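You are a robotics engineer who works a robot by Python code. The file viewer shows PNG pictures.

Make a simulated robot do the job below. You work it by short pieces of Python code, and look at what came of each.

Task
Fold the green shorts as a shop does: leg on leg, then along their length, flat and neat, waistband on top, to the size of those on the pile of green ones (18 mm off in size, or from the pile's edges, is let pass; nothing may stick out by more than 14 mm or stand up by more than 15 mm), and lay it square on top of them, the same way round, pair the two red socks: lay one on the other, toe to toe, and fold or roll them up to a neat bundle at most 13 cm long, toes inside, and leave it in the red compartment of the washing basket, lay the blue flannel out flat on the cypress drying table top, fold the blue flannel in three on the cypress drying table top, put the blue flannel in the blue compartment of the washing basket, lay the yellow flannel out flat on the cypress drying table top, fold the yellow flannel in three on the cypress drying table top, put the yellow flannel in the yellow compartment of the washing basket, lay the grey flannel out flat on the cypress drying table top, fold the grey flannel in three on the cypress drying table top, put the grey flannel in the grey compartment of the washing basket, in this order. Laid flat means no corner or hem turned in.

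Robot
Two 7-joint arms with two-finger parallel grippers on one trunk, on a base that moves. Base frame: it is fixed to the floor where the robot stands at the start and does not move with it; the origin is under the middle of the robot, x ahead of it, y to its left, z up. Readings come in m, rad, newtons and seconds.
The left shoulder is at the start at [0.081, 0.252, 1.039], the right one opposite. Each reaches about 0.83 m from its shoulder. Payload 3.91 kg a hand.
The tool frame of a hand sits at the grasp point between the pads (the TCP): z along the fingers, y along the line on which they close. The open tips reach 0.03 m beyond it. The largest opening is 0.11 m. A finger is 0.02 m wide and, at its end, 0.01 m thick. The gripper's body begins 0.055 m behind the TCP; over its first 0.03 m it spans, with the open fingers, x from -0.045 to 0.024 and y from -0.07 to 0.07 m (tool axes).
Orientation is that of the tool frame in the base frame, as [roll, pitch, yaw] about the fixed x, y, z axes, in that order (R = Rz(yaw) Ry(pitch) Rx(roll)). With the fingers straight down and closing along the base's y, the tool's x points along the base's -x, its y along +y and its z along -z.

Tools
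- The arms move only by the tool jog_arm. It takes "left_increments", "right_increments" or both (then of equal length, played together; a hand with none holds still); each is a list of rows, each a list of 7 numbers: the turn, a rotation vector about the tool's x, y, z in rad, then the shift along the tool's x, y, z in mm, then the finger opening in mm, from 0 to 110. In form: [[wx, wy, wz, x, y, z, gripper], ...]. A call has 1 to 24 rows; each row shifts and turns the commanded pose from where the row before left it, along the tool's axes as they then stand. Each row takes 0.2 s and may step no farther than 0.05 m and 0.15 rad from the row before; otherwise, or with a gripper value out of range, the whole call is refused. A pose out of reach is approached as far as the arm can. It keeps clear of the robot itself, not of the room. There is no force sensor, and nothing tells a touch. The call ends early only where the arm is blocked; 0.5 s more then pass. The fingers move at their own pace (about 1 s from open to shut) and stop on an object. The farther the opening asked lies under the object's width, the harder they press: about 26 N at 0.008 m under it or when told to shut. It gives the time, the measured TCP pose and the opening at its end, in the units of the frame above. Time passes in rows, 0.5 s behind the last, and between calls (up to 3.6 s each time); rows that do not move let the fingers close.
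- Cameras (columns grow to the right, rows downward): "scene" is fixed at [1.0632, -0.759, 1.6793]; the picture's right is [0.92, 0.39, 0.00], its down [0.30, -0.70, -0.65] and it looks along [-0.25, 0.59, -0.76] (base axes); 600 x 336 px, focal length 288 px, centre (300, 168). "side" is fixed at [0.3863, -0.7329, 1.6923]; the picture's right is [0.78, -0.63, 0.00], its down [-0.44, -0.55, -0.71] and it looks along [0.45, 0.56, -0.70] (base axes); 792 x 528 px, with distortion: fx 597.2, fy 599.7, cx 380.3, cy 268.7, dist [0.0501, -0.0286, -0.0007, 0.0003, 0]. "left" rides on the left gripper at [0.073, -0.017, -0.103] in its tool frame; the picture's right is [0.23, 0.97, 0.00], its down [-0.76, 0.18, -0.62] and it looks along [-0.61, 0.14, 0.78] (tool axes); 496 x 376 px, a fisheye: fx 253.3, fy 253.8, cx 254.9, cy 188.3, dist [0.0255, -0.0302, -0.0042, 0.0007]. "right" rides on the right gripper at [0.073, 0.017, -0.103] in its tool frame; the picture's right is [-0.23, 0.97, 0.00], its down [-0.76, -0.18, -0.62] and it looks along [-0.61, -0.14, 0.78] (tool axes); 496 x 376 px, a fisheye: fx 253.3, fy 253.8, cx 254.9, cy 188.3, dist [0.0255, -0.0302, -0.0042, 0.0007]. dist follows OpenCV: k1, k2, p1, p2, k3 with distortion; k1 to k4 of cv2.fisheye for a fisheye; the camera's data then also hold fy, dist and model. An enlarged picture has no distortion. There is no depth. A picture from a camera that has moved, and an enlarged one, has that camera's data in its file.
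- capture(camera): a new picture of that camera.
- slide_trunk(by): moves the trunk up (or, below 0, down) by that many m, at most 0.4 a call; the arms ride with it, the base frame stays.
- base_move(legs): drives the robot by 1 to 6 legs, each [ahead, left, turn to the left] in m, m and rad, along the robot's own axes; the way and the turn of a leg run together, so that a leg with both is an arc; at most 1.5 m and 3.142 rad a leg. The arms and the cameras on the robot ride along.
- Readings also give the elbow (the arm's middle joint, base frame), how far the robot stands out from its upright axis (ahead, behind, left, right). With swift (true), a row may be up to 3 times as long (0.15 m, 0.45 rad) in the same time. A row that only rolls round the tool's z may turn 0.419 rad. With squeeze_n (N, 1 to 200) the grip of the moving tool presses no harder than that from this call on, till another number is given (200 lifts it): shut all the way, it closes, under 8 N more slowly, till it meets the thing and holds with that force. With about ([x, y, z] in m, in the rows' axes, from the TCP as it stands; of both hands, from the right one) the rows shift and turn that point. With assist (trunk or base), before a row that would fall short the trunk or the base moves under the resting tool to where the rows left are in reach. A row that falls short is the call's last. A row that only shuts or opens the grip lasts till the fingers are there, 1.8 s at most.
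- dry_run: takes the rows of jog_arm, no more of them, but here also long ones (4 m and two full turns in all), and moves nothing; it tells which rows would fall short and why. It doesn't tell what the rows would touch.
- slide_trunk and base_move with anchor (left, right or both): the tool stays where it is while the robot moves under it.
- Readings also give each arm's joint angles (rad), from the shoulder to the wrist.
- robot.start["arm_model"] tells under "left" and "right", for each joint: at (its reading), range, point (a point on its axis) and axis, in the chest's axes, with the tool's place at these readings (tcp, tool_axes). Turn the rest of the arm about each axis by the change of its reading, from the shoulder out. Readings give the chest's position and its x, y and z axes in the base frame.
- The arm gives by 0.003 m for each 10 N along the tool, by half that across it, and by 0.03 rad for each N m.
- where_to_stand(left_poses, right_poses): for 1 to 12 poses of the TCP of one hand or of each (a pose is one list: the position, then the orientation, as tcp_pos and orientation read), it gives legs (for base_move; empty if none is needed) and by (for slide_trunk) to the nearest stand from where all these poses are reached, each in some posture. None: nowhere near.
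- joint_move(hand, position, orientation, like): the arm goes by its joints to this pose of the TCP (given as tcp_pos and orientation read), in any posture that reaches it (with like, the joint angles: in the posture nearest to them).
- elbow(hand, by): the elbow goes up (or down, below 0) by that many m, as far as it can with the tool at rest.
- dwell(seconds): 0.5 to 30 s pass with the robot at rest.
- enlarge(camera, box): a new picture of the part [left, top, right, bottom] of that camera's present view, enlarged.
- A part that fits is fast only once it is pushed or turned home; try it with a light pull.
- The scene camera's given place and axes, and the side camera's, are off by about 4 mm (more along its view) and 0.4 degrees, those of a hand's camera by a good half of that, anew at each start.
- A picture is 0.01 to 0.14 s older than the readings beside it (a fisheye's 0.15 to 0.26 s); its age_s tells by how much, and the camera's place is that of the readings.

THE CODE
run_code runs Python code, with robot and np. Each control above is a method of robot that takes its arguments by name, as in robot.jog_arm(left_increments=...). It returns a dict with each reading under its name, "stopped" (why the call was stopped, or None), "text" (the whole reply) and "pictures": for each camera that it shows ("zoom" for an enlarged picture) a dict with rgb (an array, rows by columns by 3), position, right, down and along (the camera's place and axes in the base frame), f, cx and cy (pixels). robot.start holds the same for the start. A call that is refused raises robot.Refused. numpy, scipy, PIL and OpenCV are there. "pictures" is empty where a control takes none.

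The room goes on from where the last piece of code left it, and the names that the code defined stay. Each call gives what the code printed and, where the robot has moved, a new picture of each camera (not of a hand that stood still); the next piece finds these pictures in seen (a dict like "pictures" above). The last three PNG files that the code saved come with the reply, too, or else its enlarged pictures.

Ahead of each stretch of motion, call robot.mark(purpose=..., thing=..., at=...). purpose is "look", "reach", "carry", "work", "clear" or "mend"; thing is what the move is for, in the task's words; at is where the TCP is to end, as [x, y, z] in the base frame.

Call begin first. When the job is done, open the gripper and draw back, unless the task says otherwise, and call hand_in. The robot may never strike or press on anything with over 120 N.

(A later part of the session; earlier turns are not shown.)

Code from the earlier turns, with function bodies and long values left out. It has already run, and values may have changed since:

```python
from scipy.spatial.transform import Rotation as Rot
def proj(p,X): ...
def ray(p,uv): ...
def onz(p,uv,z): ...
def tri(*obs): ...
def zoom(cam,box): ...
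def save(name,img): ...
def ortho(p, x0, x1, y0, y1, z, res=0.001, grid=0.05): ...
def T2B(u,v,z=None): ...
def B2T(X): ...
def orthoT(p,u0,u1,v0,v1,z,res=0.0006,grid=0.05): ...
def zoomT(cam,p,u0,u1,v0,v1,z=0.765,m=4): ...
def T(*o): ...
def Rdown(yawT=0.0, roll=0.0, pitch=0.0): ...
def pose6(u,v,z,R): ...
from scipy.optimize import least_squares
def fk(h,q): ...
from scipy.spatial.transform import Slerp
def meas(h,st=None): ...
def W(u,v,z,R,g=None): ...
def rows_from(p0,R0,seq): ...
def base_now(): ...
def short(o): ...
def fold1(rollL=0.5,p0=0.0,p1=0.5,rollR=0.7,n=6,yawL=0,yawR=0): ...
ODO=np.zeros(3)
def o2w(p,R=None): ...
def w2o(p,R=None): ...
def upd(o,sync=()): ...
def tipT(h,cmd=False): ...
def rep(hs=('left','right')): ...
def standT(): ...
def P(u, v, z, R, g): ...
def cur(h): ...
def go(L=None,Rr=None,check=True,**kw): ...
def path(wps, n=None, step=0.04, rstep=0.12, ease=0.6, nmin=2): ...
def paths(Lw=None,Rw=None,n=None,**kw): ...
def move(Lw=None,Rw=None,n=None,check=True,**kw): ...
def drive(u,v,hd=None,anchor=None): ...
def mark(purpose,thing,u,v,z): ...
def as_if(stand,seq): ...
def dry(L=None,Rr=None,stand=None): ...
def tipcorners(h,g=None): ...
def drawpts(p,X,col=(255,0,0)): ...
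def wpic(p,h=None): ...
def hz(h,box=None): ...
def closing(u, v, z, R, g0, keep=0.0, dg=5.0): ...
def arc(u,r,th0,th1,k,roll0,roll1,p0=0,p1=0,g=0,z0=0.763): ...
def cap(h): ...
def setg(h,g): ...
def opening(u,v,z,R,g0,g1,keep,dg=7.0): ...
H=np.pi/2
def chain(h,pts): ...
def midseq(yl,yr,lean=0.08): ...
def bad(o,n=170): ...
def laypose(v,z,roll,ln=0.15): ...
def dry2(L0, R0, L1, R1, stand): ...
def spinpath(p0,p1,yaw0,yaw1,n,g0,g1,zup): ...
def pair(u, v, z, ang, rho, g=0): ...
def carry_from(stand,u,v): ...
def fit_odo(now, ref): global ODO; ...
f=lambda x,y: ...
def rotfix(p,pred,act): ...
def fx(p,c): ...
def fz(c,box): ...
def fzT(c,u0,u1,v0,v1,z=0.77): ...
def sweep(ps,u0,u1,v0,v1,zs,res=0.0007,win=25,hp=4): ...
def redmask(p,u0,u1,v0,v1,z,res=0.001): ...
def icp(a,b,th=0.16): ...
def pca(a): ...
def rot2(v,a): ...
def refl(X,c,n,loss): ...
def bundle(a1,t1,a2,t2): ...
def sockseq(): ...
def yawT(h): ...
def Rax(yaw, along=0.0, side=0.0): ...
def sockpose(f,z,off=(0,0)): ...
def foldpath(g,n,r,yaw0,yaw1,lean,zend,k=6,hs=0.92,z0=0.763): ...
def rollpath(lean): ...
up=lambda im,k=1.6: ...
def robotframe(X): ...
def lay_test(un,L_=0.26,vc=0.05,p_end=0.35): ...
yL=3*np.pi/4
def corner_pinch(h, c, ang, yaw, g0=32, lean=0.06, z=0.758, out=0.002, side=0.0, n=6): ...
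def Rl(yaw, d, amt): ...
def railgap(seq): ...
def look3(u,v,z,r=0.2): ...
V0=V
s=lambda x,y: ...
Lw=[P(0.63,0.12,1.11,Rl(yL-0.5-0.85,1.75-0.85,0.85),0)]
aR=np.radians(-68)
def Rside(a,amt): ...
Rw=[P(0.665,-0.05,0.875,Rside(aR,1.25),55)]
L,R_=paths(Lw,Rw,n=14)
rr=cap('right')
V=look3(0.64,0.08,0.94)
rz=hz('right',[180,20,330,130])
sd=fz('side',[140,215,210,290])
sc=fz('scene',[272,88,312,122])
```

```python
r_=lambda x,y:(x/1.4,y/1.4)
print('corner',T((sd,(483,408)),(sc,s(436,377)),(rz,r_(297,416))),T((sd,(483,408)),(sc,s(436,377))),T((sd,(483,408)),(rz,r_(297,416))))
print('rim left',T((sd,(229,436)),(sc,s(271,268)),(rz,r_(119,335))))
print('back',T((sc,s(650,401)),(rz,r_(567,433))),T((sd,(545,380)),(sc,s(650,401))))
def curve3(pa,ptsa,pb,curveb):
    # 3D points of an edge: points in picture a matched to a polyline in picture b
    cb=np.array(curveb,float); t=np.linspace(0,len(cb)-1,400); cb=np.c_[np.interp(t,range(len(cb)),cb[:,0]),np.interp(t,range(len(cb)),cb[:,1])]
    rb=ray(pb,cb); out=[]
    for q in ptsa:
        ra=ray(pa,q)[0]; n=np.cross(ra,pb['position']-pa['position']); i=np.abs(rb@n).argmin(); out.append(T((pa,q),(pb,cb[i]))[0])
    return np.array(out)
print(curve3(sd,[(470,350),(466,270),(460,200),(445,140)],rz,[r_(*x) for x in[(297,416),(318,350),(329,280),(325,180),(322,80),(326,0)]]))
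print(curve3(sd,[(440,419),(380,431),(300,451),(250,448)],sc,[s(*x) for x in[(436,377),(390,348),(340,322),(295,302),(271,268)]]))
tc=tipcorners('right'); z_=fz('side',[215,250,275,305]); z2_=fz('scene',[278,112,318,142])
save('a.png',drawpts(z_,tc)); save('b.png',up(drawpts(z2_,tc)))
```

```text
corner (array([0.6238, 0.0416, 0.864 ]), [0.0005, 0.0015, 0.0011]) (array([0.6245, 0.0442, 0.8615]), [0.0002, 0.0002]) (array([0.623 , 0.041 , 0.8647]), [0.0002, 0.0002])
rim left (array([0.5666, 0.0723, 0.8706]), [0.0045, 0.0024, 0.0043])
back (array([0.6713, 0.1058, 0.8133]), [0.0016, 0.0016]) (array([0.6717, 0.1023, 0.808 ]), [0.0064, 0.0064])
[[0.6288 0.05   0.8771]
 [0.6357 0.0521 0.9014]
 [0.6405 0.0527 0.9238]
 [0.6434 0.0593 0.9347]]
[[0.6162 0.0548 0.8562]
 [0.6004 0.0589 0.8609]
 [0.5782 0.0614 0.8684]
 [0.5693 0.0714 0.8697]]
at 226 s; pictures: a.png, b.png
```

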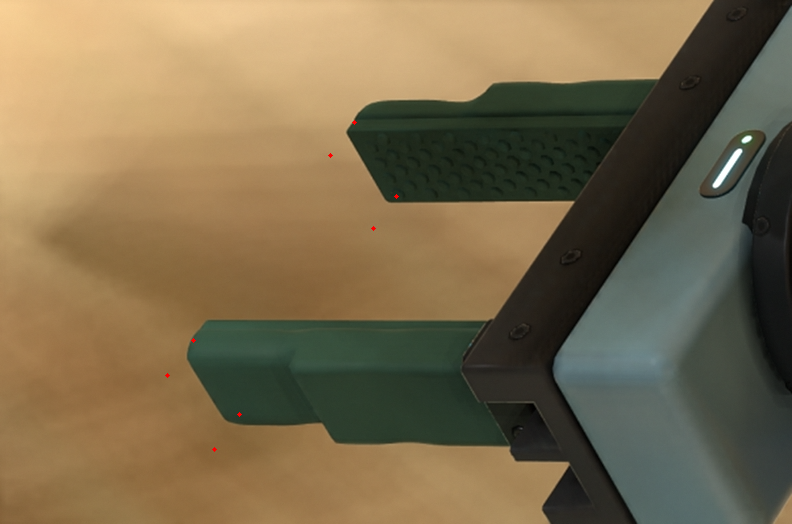

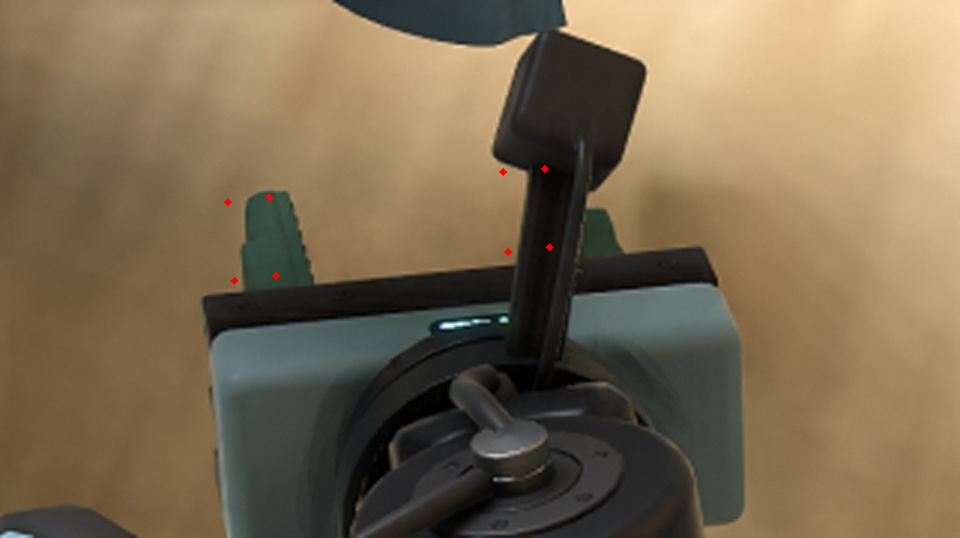

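```python
def odo_from(obs):
    # obs: (picture, predicted 3D point, pixel where it is seen); shifts ODO in the floor plane
    global ODO
    f_=lambda d:np.concatenate([(proj(p,X+np.array([d[0],d[1],0]))-np.array(q))/p['f'] for p,X,q in obs])
    sol=least_squares(f_,[0,0]); ODO=ODO+np.r_[sol.x,0]; print('shift',B2T(np.r_[sol.x,0]),'res mm',np.round(sol.fun*1200,1))
print(proj(z_,tc).round(),(proj(z2_,tc)*1.6).round())
odo_from([(z_,tc[4],(347,131)),(z_,tc[7],(388,202)),(z2_,tc[0],s(288,192))])
aR=np.radians(-34); RG=Rside(aR,1.33); fd=-np.array([np.cos(aR),np.sin(aR)])
tg=np.array([0.606,0.0595])
Rw=[P(0.70,-0.02,0.885,Rside(np.radians(-48),1.3),40),P(*(tg-0.05*fd),0.886,RG,36)]
print(bad(dry(None,Rw+[P(*tg,0.875,RG,36)])))
o=move(None,Rw,n=8); rep(('right',))
rz=hz('right',[170,40,340,200]); sd=fz('side',[140,215,240,300]); sc=fz('scene',[272,88,322,130])
save('a.png',sd['rgb']); save('b.png',up(sc['rgb'])); save('c.png',up(rz['rgb'],1.4))
```

```text
[[193. 340.]
 [167. 375.]
 [214. 449.]
 [239. 414.]
 [330. 155.]
 [354. 122.]
 [396. 196.]
 [373. 228.]] [[269. 197.]
 [227. 201.]
 [234. 280.]
 [276. 276.]
 [502. 172.]
 [544. 167.]
 [549. 246.]
 [507. 251.]]
shift [0.0057 0.0025 0.    ] res mm [-0.7  0.7 -0.2  1.2  1.8  0.3]
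{}
right tip [0.6464 0.0325 0.8853] err mm [-1.2  0.6 -0.7] rot [-0.     0.    -0.003] grip 0.036 q [1.822, 0.398, -1.344, 1.33, -0.56, 1.667, -1.58]
t 227.9 base [ 0.225   0.0517 -0.0204] chest [0.2884, 0.1111, 1.0498] None
at 228 s; pictures: scene, right, side, a.png, b.png, c.png
```

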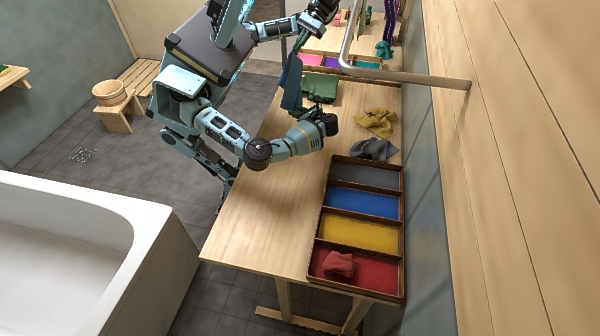

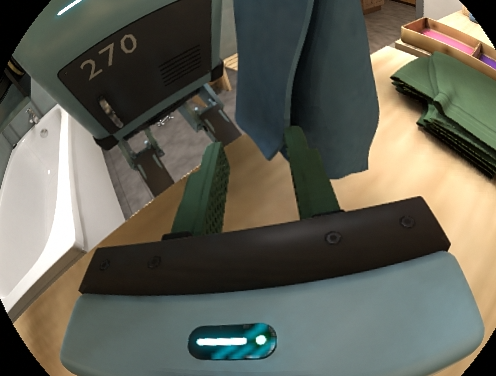

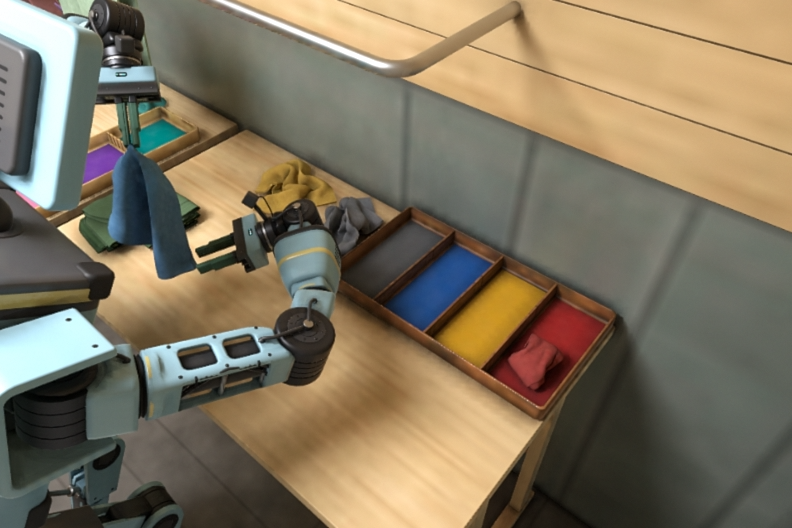

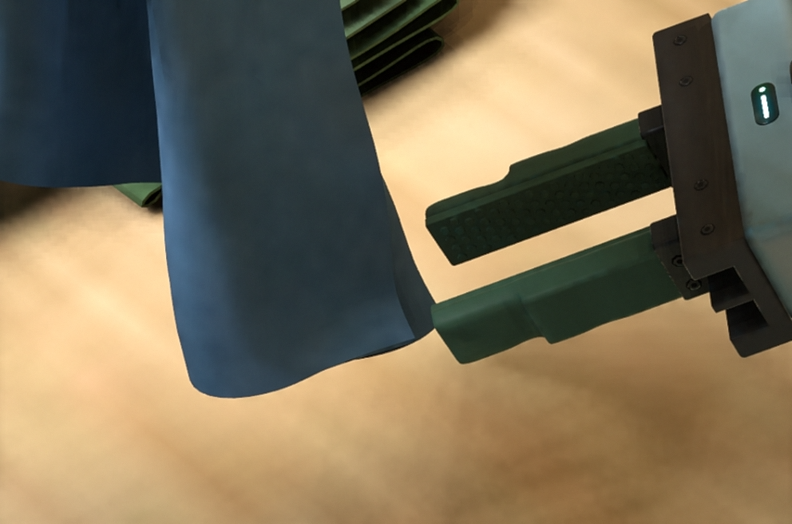

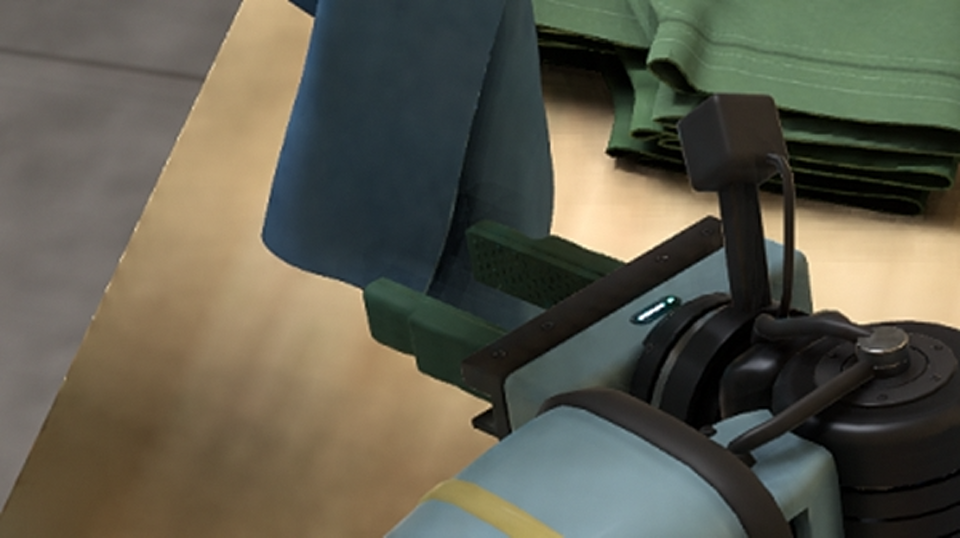

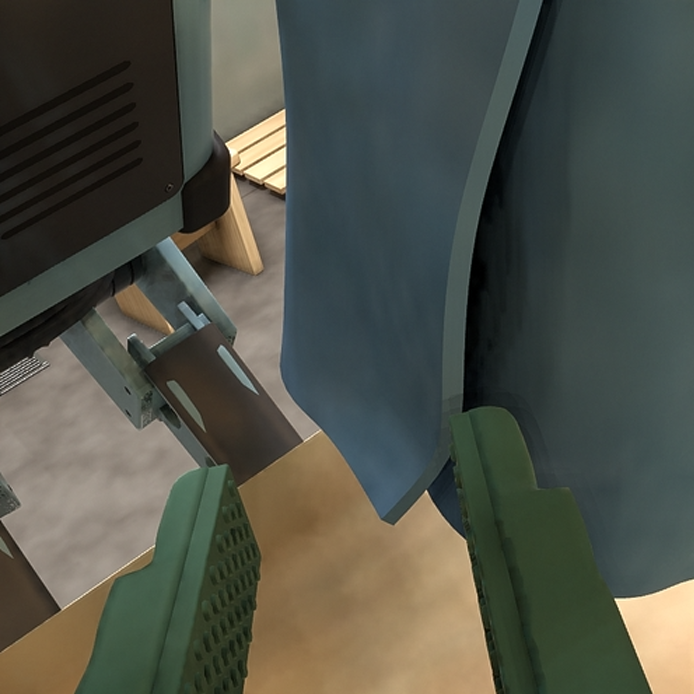

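```python
def intool(h,XT):
    p,R=o2w(*meas(h)); XT=np.atleast_2d(XT); return (T2B(XT[:,0],XT[:,1],XT[:,2])-p)@R*1000
c_=T((sd,(415,339)),(rz,r_(390,523))); print(c_,intool('right',c_[0]))
E=curve3(sd,[(402,305),(395,270),(392,235),(385,190)],rz,[r_(*x) for x in[(392,523),(440,465),(455,410),(457,300),(475,180),(500,90),(530,0)]]); print(E,intool('right',E))
E=curve3(sd,[(380,349),(330,368),(280,391)],rz,[r_(*x) for x in[(385,521),(350,470),(322,430),(290,395),(282,370)]]); print(E,intool('right',E))
```

```text
(array([0.6363, 0.0432, 0.8637]), [0.0015, 0.0015]) [[-17.6197   3.1683  49.1055]]
[[0.6396 0.0496 0.8711]
 [0.6434 0.055  0.8805]
 [0.6467 0.0568 0.8923]
 [0.6494 0.0576 0.9092]] [[-10.1564  10.2917  48.2613]
 [ -1.1216  16.915   45.9289]
 [  9.9547  20.2508  41.3663]
 [ 25.9149  22.4259  35.6641]]
[[0.6265 0.0463 0.8633]
 [0.6104 0.05   0.8645]
 [0.594  0.0533 0.8646]] [[-15.648    0.2388  58.8305]
 [-10.7967  -5.7309  73.4695]
 [ -7.0064 -12.2466  88.4518]]
at 228 s; pictures: none, as the robot has not moved
```

```python
rz2=hz('right',[170,40,340,200]); dd=np.abs(rz2['rgb'].astype(int)-rz['rgb']).max(2); print('changed',(dd>25).mean())
def rel(h,d,g,w=(0,0,0)):
    p,R,_=cur(h); return (p+R@np.array(d)/1000,R@Rot.from_rotvec(w).as_matrix(),float(g))
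if (dd>25).mean()<0.02:
    R_=path([cur('right'),rel('right',(-7,8,12),38),rel('right',(-8,7,43),38)],n=5)
    e=R_[-1]; R_+=[(e[0],e[1],0.0)]
    o=go(None,R_); rep()
rz=hz('right',[170,40,340,200]); sd=fz('side',[140,215,240,300])
save('a.png',sd['rgb']); save('c.png',up(rz['rgb'],1.4))
```

```text
changed 0.06200409729448491
at 229 s; pictures: a.png, c.png
```

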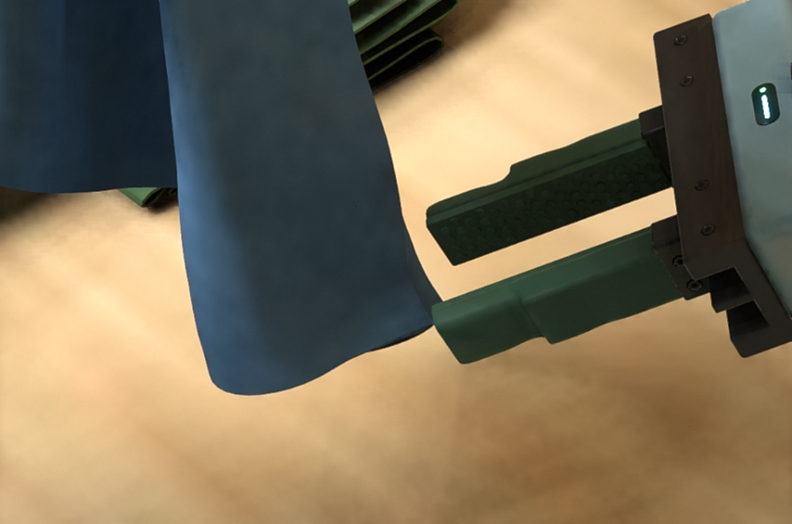

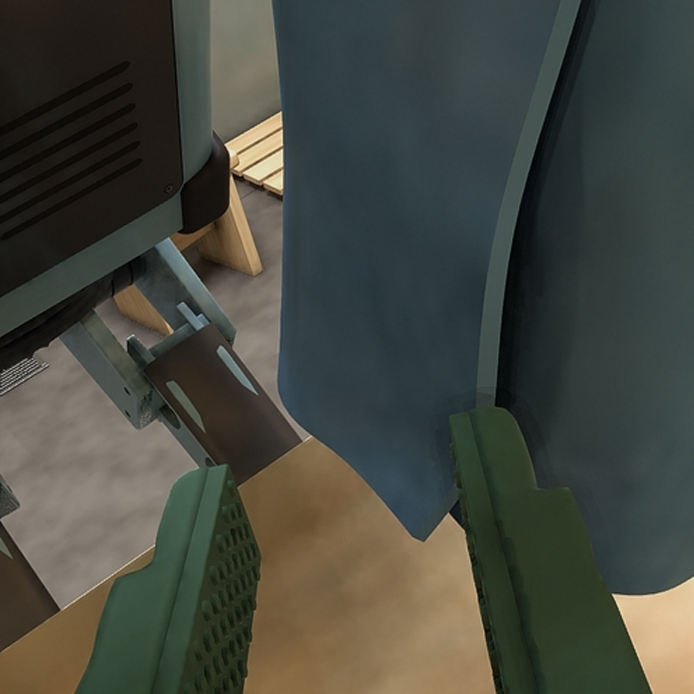

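```python
R_=path([cur('right'),rel('right',(-7,13,3),52),rel('right',(-8,12,40),52)],n=6)
o=go(None,R_)
rz=hz('right',[170,40,340,200]); sd=fz('side',[140,215,240,300])
save('a.png',sd['rgb']); save('c.png',up(rz['rgb'],1.4))
```

```text
at 230 s; pictures: scene, right, side, a.png, c.png
```

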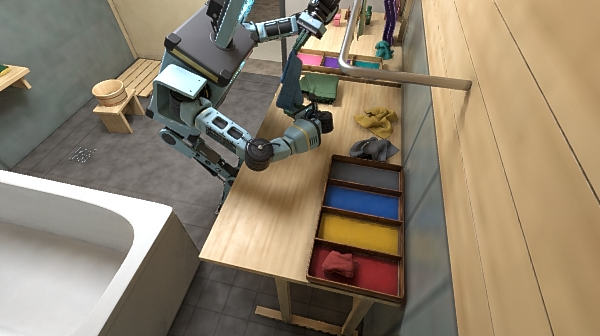

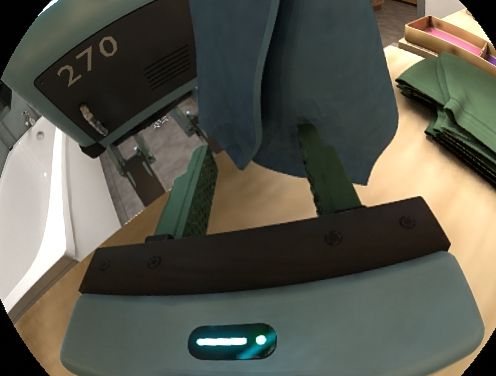

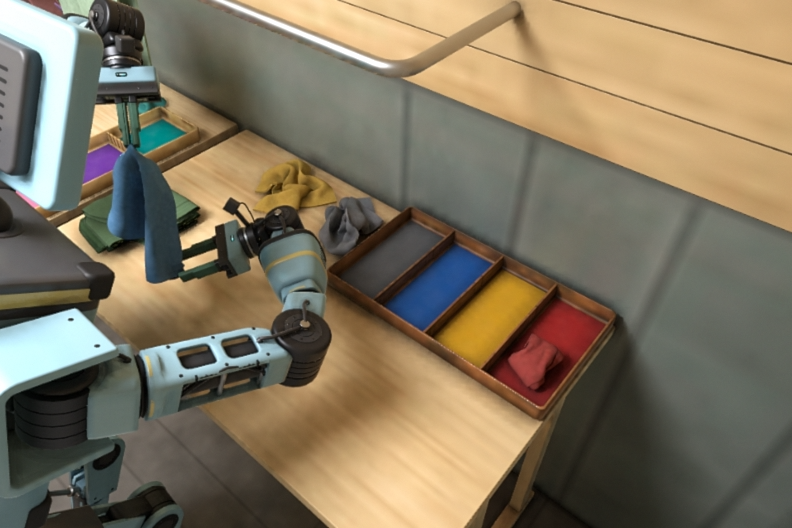

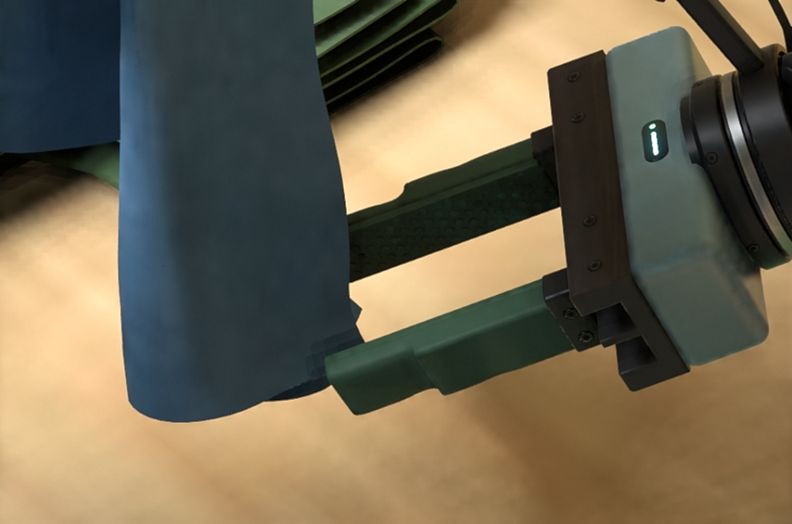

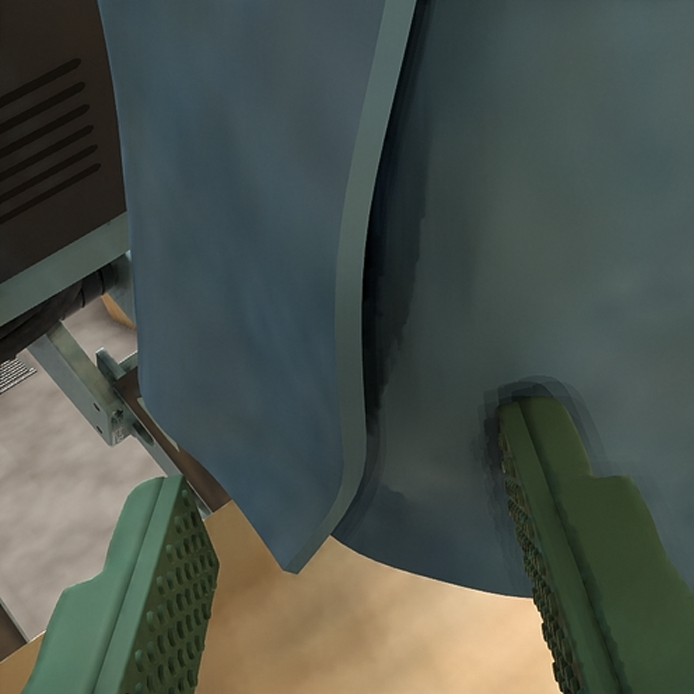

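```python
rz=hz('right',[170,40,340,200]); sd=fz('side',[150,240,205,290]); sc=fz('scene',[275,95,315,125])
save('a.png',sd['rgb']); save('b.png',up(sc['rgb'])); save('c.png',up(rz['rgb'],1.4))
```

```text
at 234 s; pictures: a.png, b.png, c.png
```

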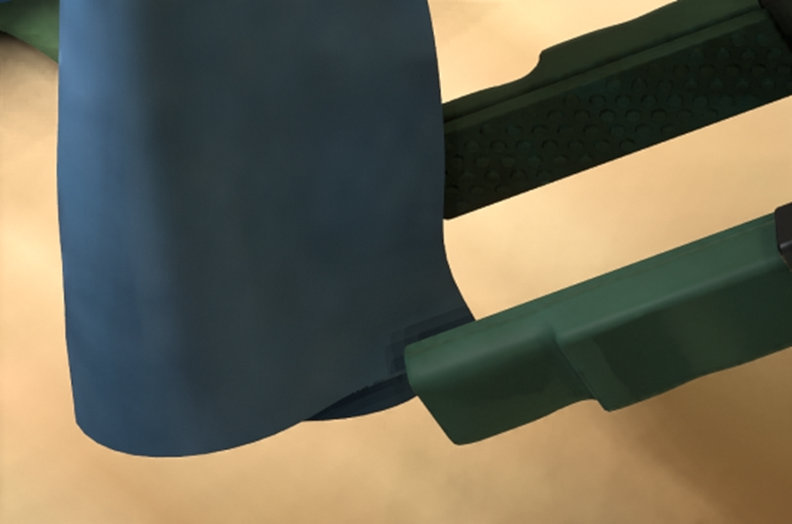

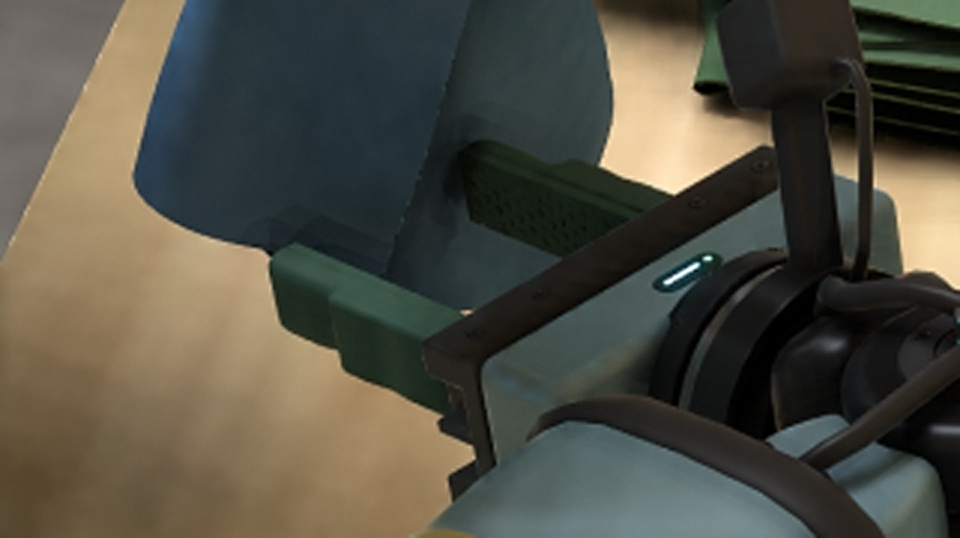

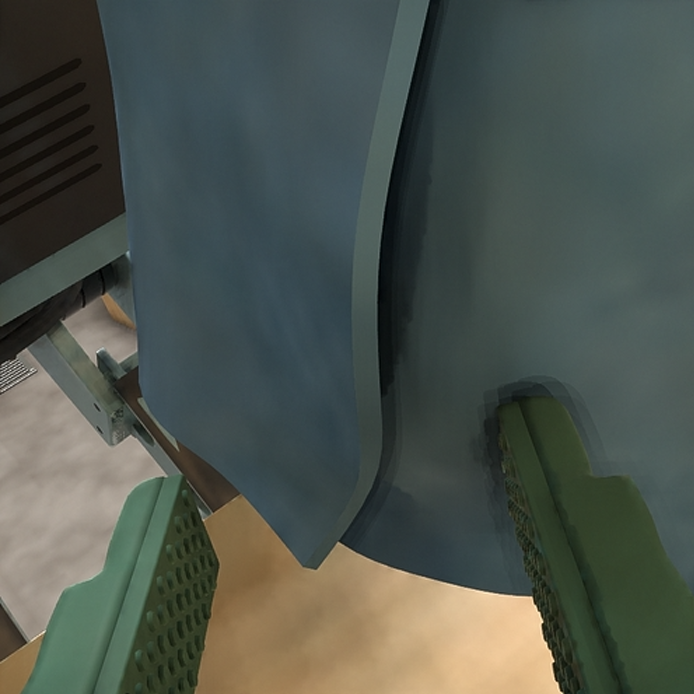

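```python
E=curve3(sd,[(475,320),(455,285),(443,245),(443,180)],rz,[r_(*x) for x in[(315,568),(345,515),(368,470),(370,400),(364,300),(375,200),(395,90),(415,0)]]); Et=intool('right',E); print(Et.round())
if Et[0,2]<22:
    R_=[rel('right',(0,0.5*i,0.8*i),g_) for i,g_ in enumerate((40,28,16,5,0,0),1)]
    o=go(None,R_); rep()
rz=hz('right',[170,40,340,200]); sd=fz('side',[150,240,205,290])
save('a.png',sd['rgb']); save('c.png',up(rz['rgb'],1.4))
```

```text
[[-7. -6. 24.]
 [-1. -1. 25.]
 [ 5.  3. 25.]
 [17.  7. 19.]]
at 234 s; pictures: a.png, c.png
```

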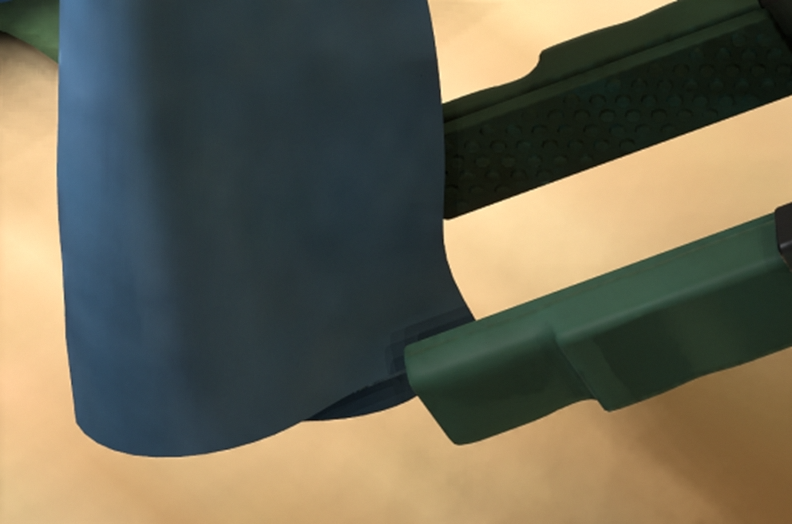

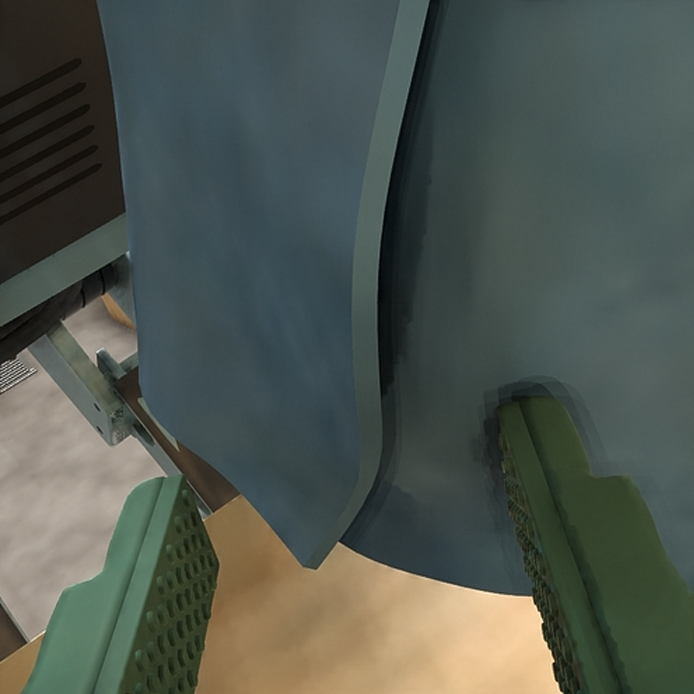

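```python
R_=[rel('right',d,g_) for d,g_ in(((0,-0.5,1),42),((0,-1,3),32),((0,-2,7),24),((0,-4,12),24),((0,-5,16),24))]
o=go(None,R_); rep(('right',))
rz=hz('right',[170,40,340,200]); sd=fz('side',[145,235,200,285]); sc=fz('scene',[275,95,315,125])
save('a.png',sd['rgb']); save('b.png',up(sc['rgb'])); save('c.png',up(rz['rgb'],1.4))
```

```text
right tip [0.6083 0.0655 0.8644] err mm [ 0.6 -1.2 -0.5] rot [ 0.     0.001 -0.003] grip 0.0242 q [1.775, 0.384, -1.379, 1.459, -0.595, 1.522, -1.557]
t 235.3 base [ 0.225   0.0517 -0.0204] chest [0.2884, 0.1112, 1.0498] None
at 236 s; pictures: scene, right, side, a.png, b.png, c.png
```

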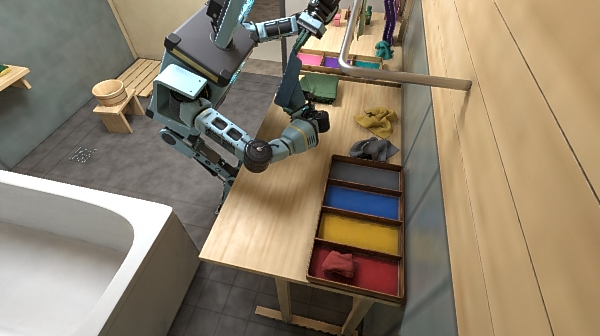

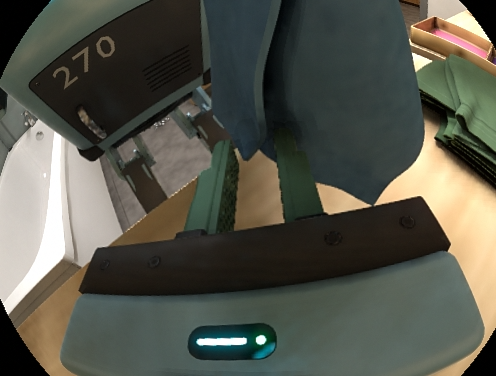

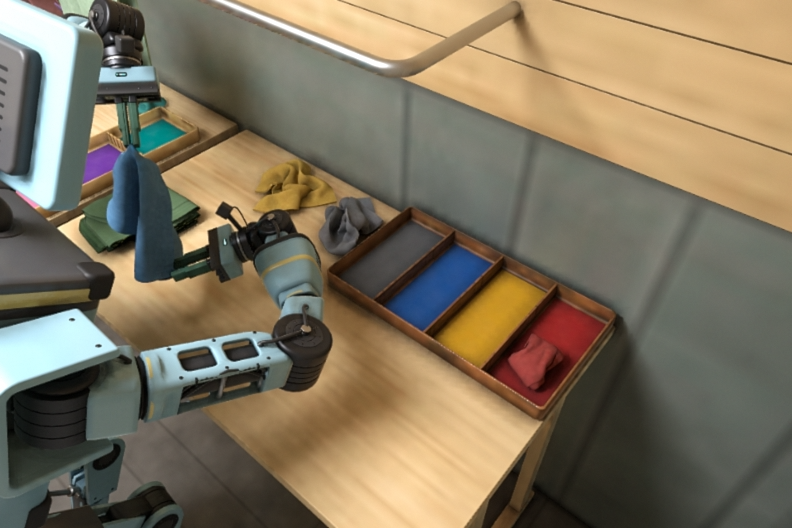

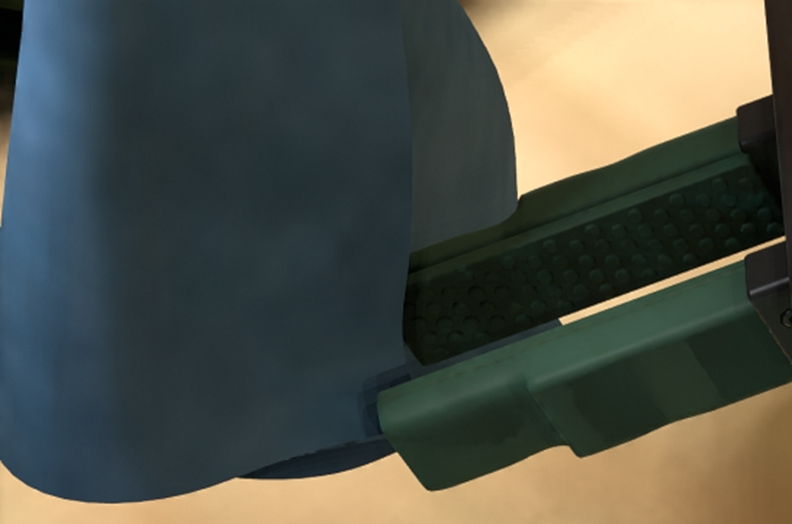

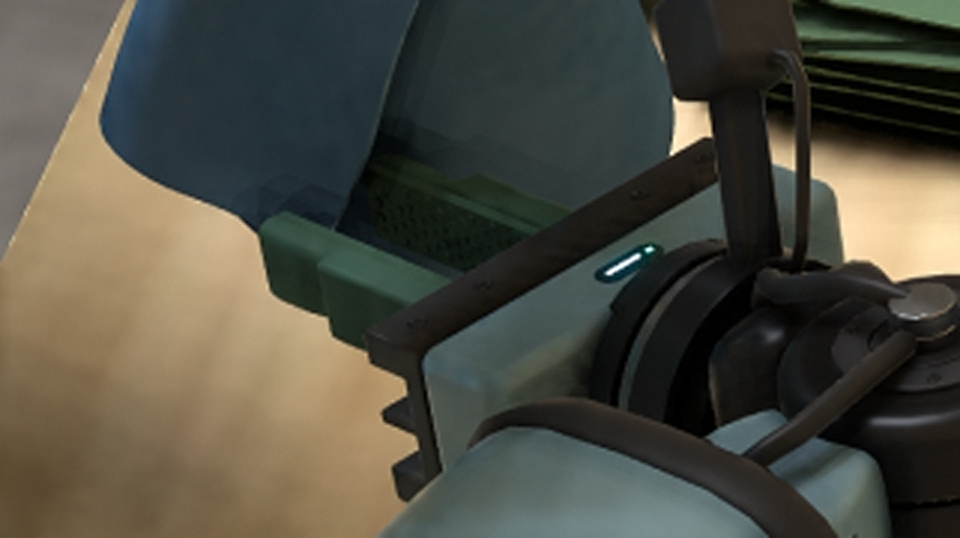

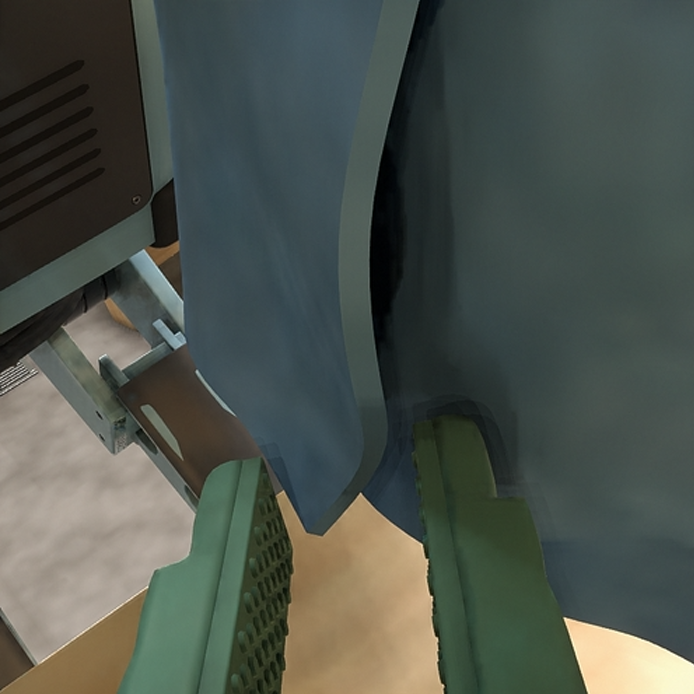

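```python
R_=[rel('right',d,26) for d in((7,0,0),(15,-1,0),(20,-2,0),(14,-3,0),(8,-3,0))]
o=go(None,R_); rep(('right',))
rz=hz('right',[170,40,340,200]); sd=fz('side',[145,232,205,285]); sc=fz('scene',[275,95,315,125])
save('a.png',sd['rgb']); save('b.png',up(sc['rgb'])); save('c.png',up(rz['rgb'],1.4))
```

```text
right tip [0.6047 0.0662 0.8722] err mm [-0.1  0.9 -0.5] rot [-0.     0.002 -0.002] grip 0.0258 q [1.778, 0.391, -1.365, 1.482, -0.592, 1.517, -1.534]
t 238.0 base [ 0.225   0.0517 -0.0204] chest [0.2884, 0.1112, 1.0498] None
at 238 s; pictures: scene, right, side, a.png, b.png, c.png
```

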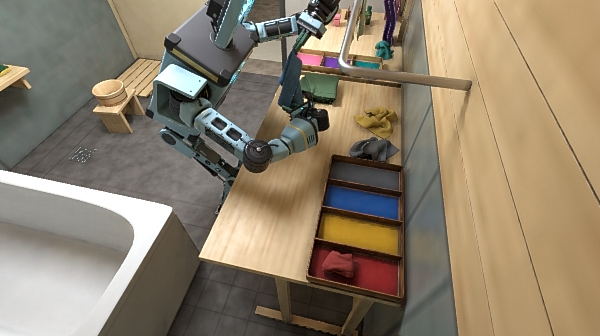

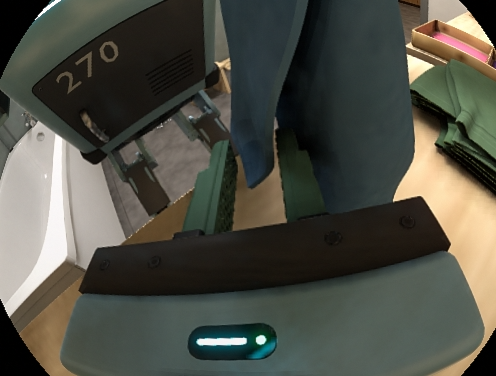

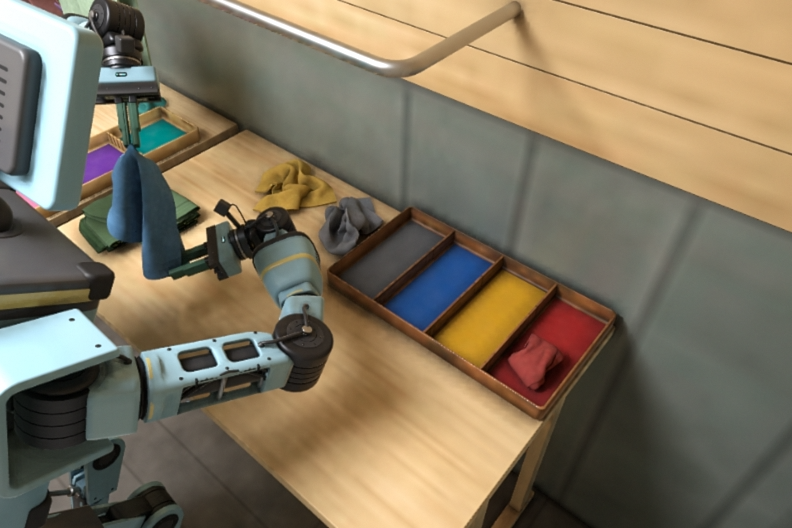

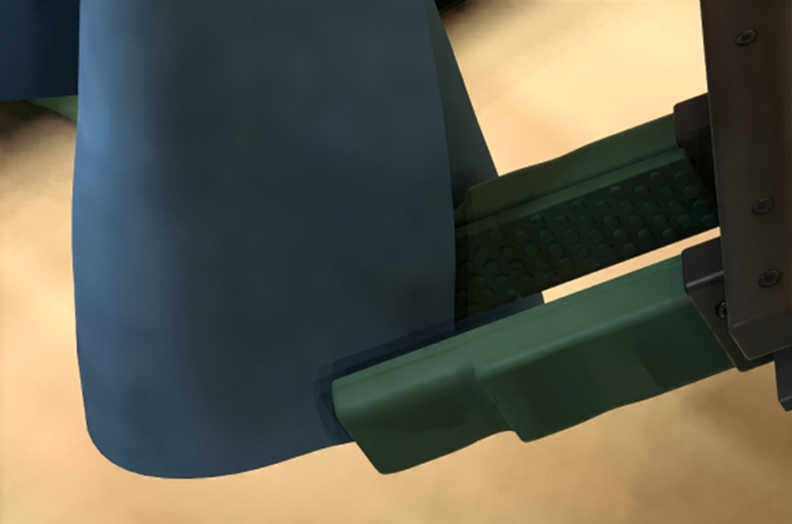

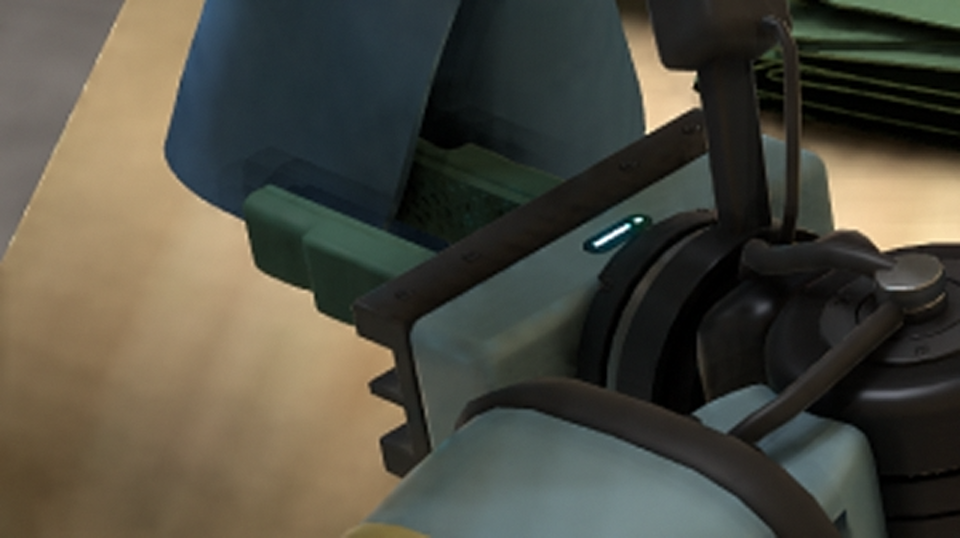

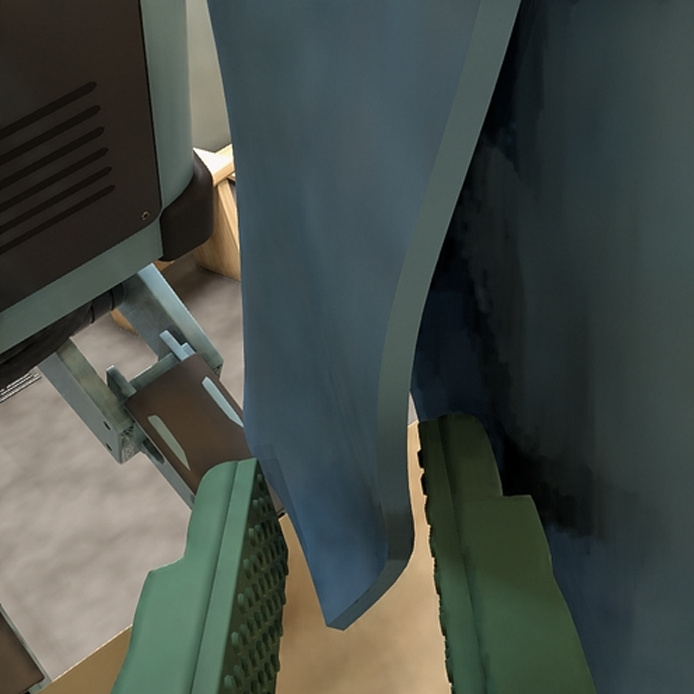

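```python
rep()
print(tipT('left'),tipT('right'))
import inspect
p=cap('right'); save('r.png',up(p['rgb']))
save('s.png',fzT('side',0.5,0.8,-0.1,0.3,0.95)['rgb'])
```

```text
left tip [0.6364 0.1237 1.1107] err mm [0.4 1.3 0.7] rot [0.    0.002 0.005] grip 0.003 q [2.19, 0.569, -0.937, 1.639, -0.733, 1.707, -0.7]
right tip [0.6047 0.0662 0.8722] err mm [-0.1  0.9 -0.5] rot [-0.     0.002 -0.002] grip 0.0258 q [1.778, 0.391, -1.365, 1.482, -0.592, 1.517, -1.534]
t 238.0 base [ 0.225   0.0517 -0.0204] chest [0.2884, 0.1112, 1.0498] None
[0.6364 0.1237 1.1107] [0.6047 0.0662 0.8722]
at 241 s; pictures: r.png, s.png
```

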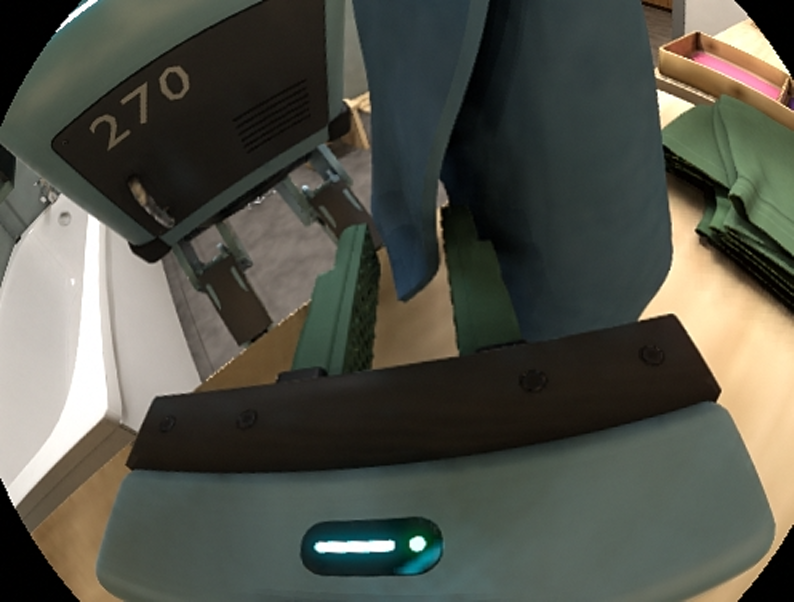

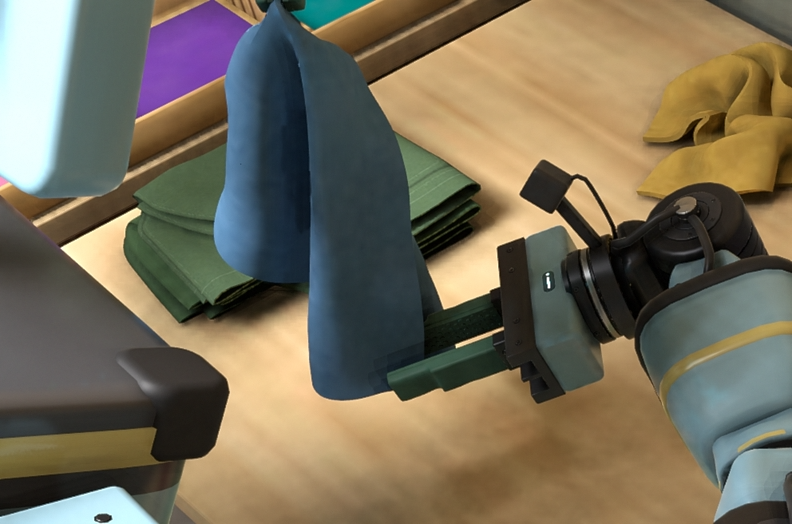

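```python
mark('reach','blue flannel',0.605,0.067,0.872)
seq=[rel('right',(0,0.5*(i+1),0.3*(i+1)),g) for i,g in enumerate((16,6,0,0))]
go(None,seq); rep()
p=cap('right'); save('r.png',up(p['rgb']))
save('s.png',fzT('side',0.5,0.8,-0.1,0.3,0.95)['rgb'])
save('c.png',fzT('scene',0.5,0.8,-0.1,0.3,0.95)['rgb'])
```

```text
left tip [0.6364 0.1236 1.1107] err mm [0.4 1.2 0.7] rot [0.    0.002 0.005] grip 0.003 q [2.19, 0.569, -0.937, 1.639, -0.733, 1.707, -0.7]
right tip [0.6053 0.0665 0.8728] err mm [ 0.8 -1.   0.4] rot [ 0.001  0.002 -0.002] grip 0.0031 q [1.778, 0.389, -1.363, 1.482, -0.593, 1.515, -1.534]
t 242.0 base [ 0.225   0.0517 -0.0204] chest [0.2884, 0.1112, 1.0498] None
at 243 s; pictures: scene, right, side, r.png, s.png, c.png
```

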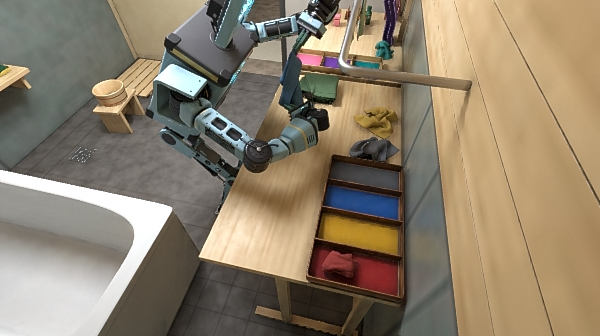

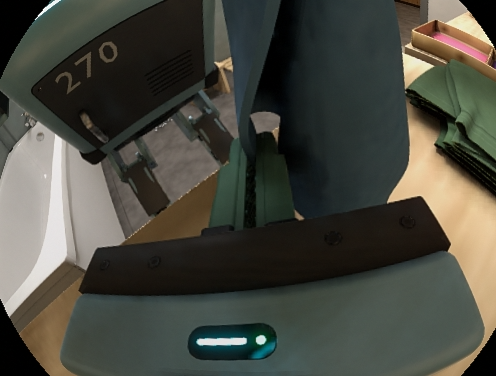

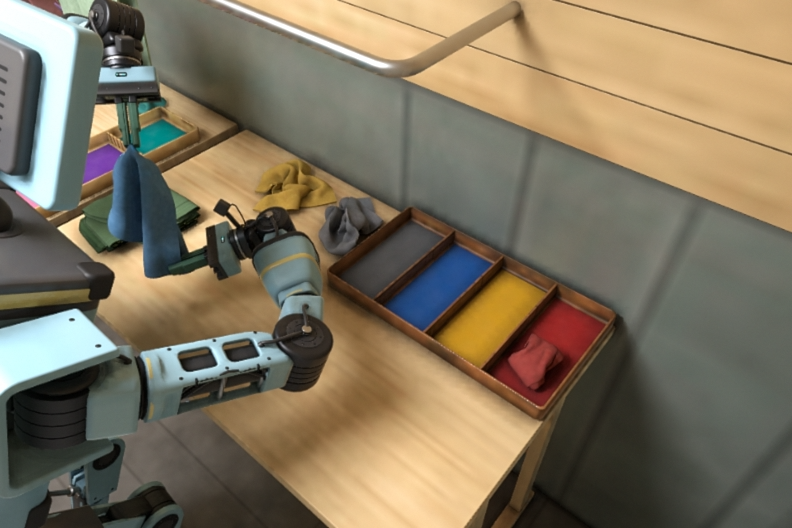

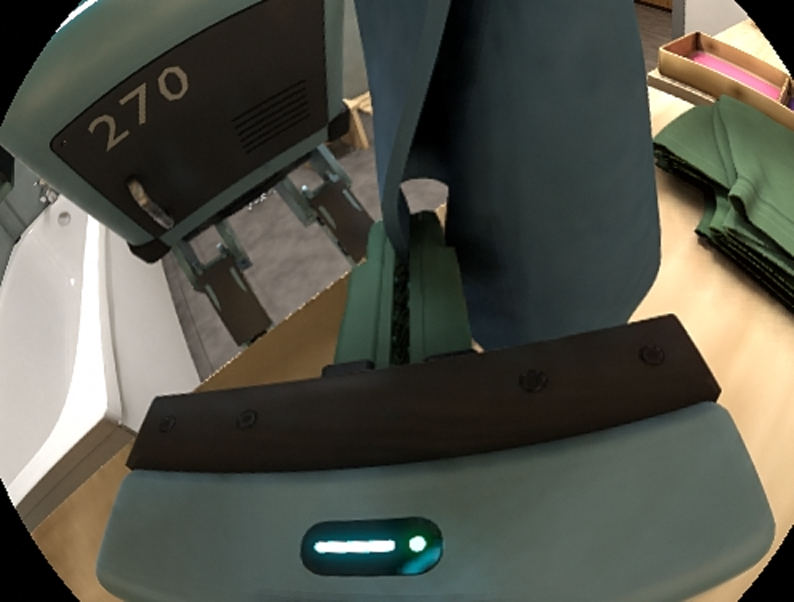

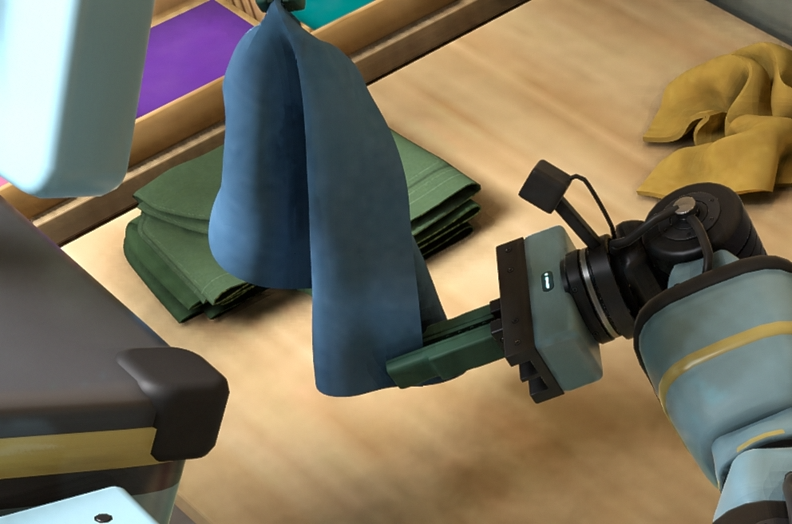

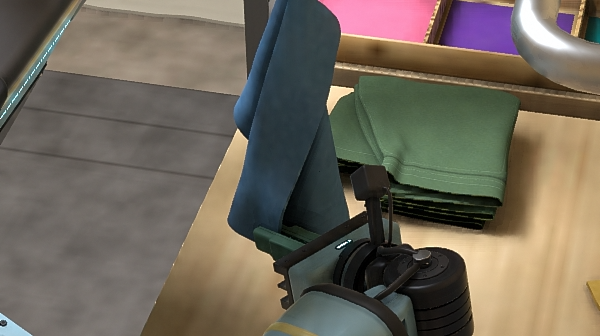

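```python
def spread_seq(Lend,RL1,Rend,RR1,n=12,slack=0.006):
    pl0=tipT('left',True); pr0=tipT('right',True); RL0=cur('left')[1]; RR0=cur('right')[1]
    d0=pr0-pl0; d1=np.array(Rend)-np.array(Lend); r0,r1=np.linalg.norm(d0),np.linalg.norm(d1)
    a=d0/r0;b=d1/r1; om=np.arccos(a@b)
    sL=Slerp([0,1],Rot.from_matrix([RL0,RL1])); sR=Slerp([0,1],Rot.from_matrix([RR0,RR1]))
    L=[];R_=[]
    for t in np.arange(1,n+1)/n:
        t=0.4*t+0.6*(3*t*t-2*t**3)
        d=(np.sin((1-t)*om)*a+np.sin(t*om)*b)/np.sin(om)*(r0+(r1-r0)*t-slack*np.sin(np.pi*t))
        pl=pl0+(np.array(Lend)-pl0)*t
        L.append(P(*pl,sL(t).as_matrix(),0)); R_.append(P(*(pl+d),sR(t).as_matrix(),0))
    return L,R_
vc=0.04
RL1=Rl(H,1.15,0.75); RR1=Rl(-H,-1.0,0.42)
L,R_=spread_seq((0.56,vc+0.125,1.08),RL1,(0.56,vc-0.113,1.07),RR1,n=14)
print(np.abs(np.array(rows_from(*cur('right')[:2],R_))).max(0).round(2))
L2=[P(0.54,vc+0.125,1.03,RL1,0),P(0.68,vc+0.127,0.88,Rl(H,1.0,0.6),0),P(0.82,vc+0.128,0.77,Rl(H,0.85,0.5),0)]
R2=[P(0.54,vc-0.113,1.02,RR1,0),P(0.68,vc-0.114,0.87,Rl(-H,-0.6,0.35),0),P(0.805,vc-0.115,0.768,Rl(-H,-0.3,0.35),0)]
o=dry(L+L2,R_+R2); print(o['text'])
print(railgap(L+L2),railgap(R_+R2))
```

```text
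[ 0.05  0.07  0.07 10.18 18.34 18.2   0.  ]
every row is in reach
0.07 0.164
at 243 s; pictures: scene, side
```

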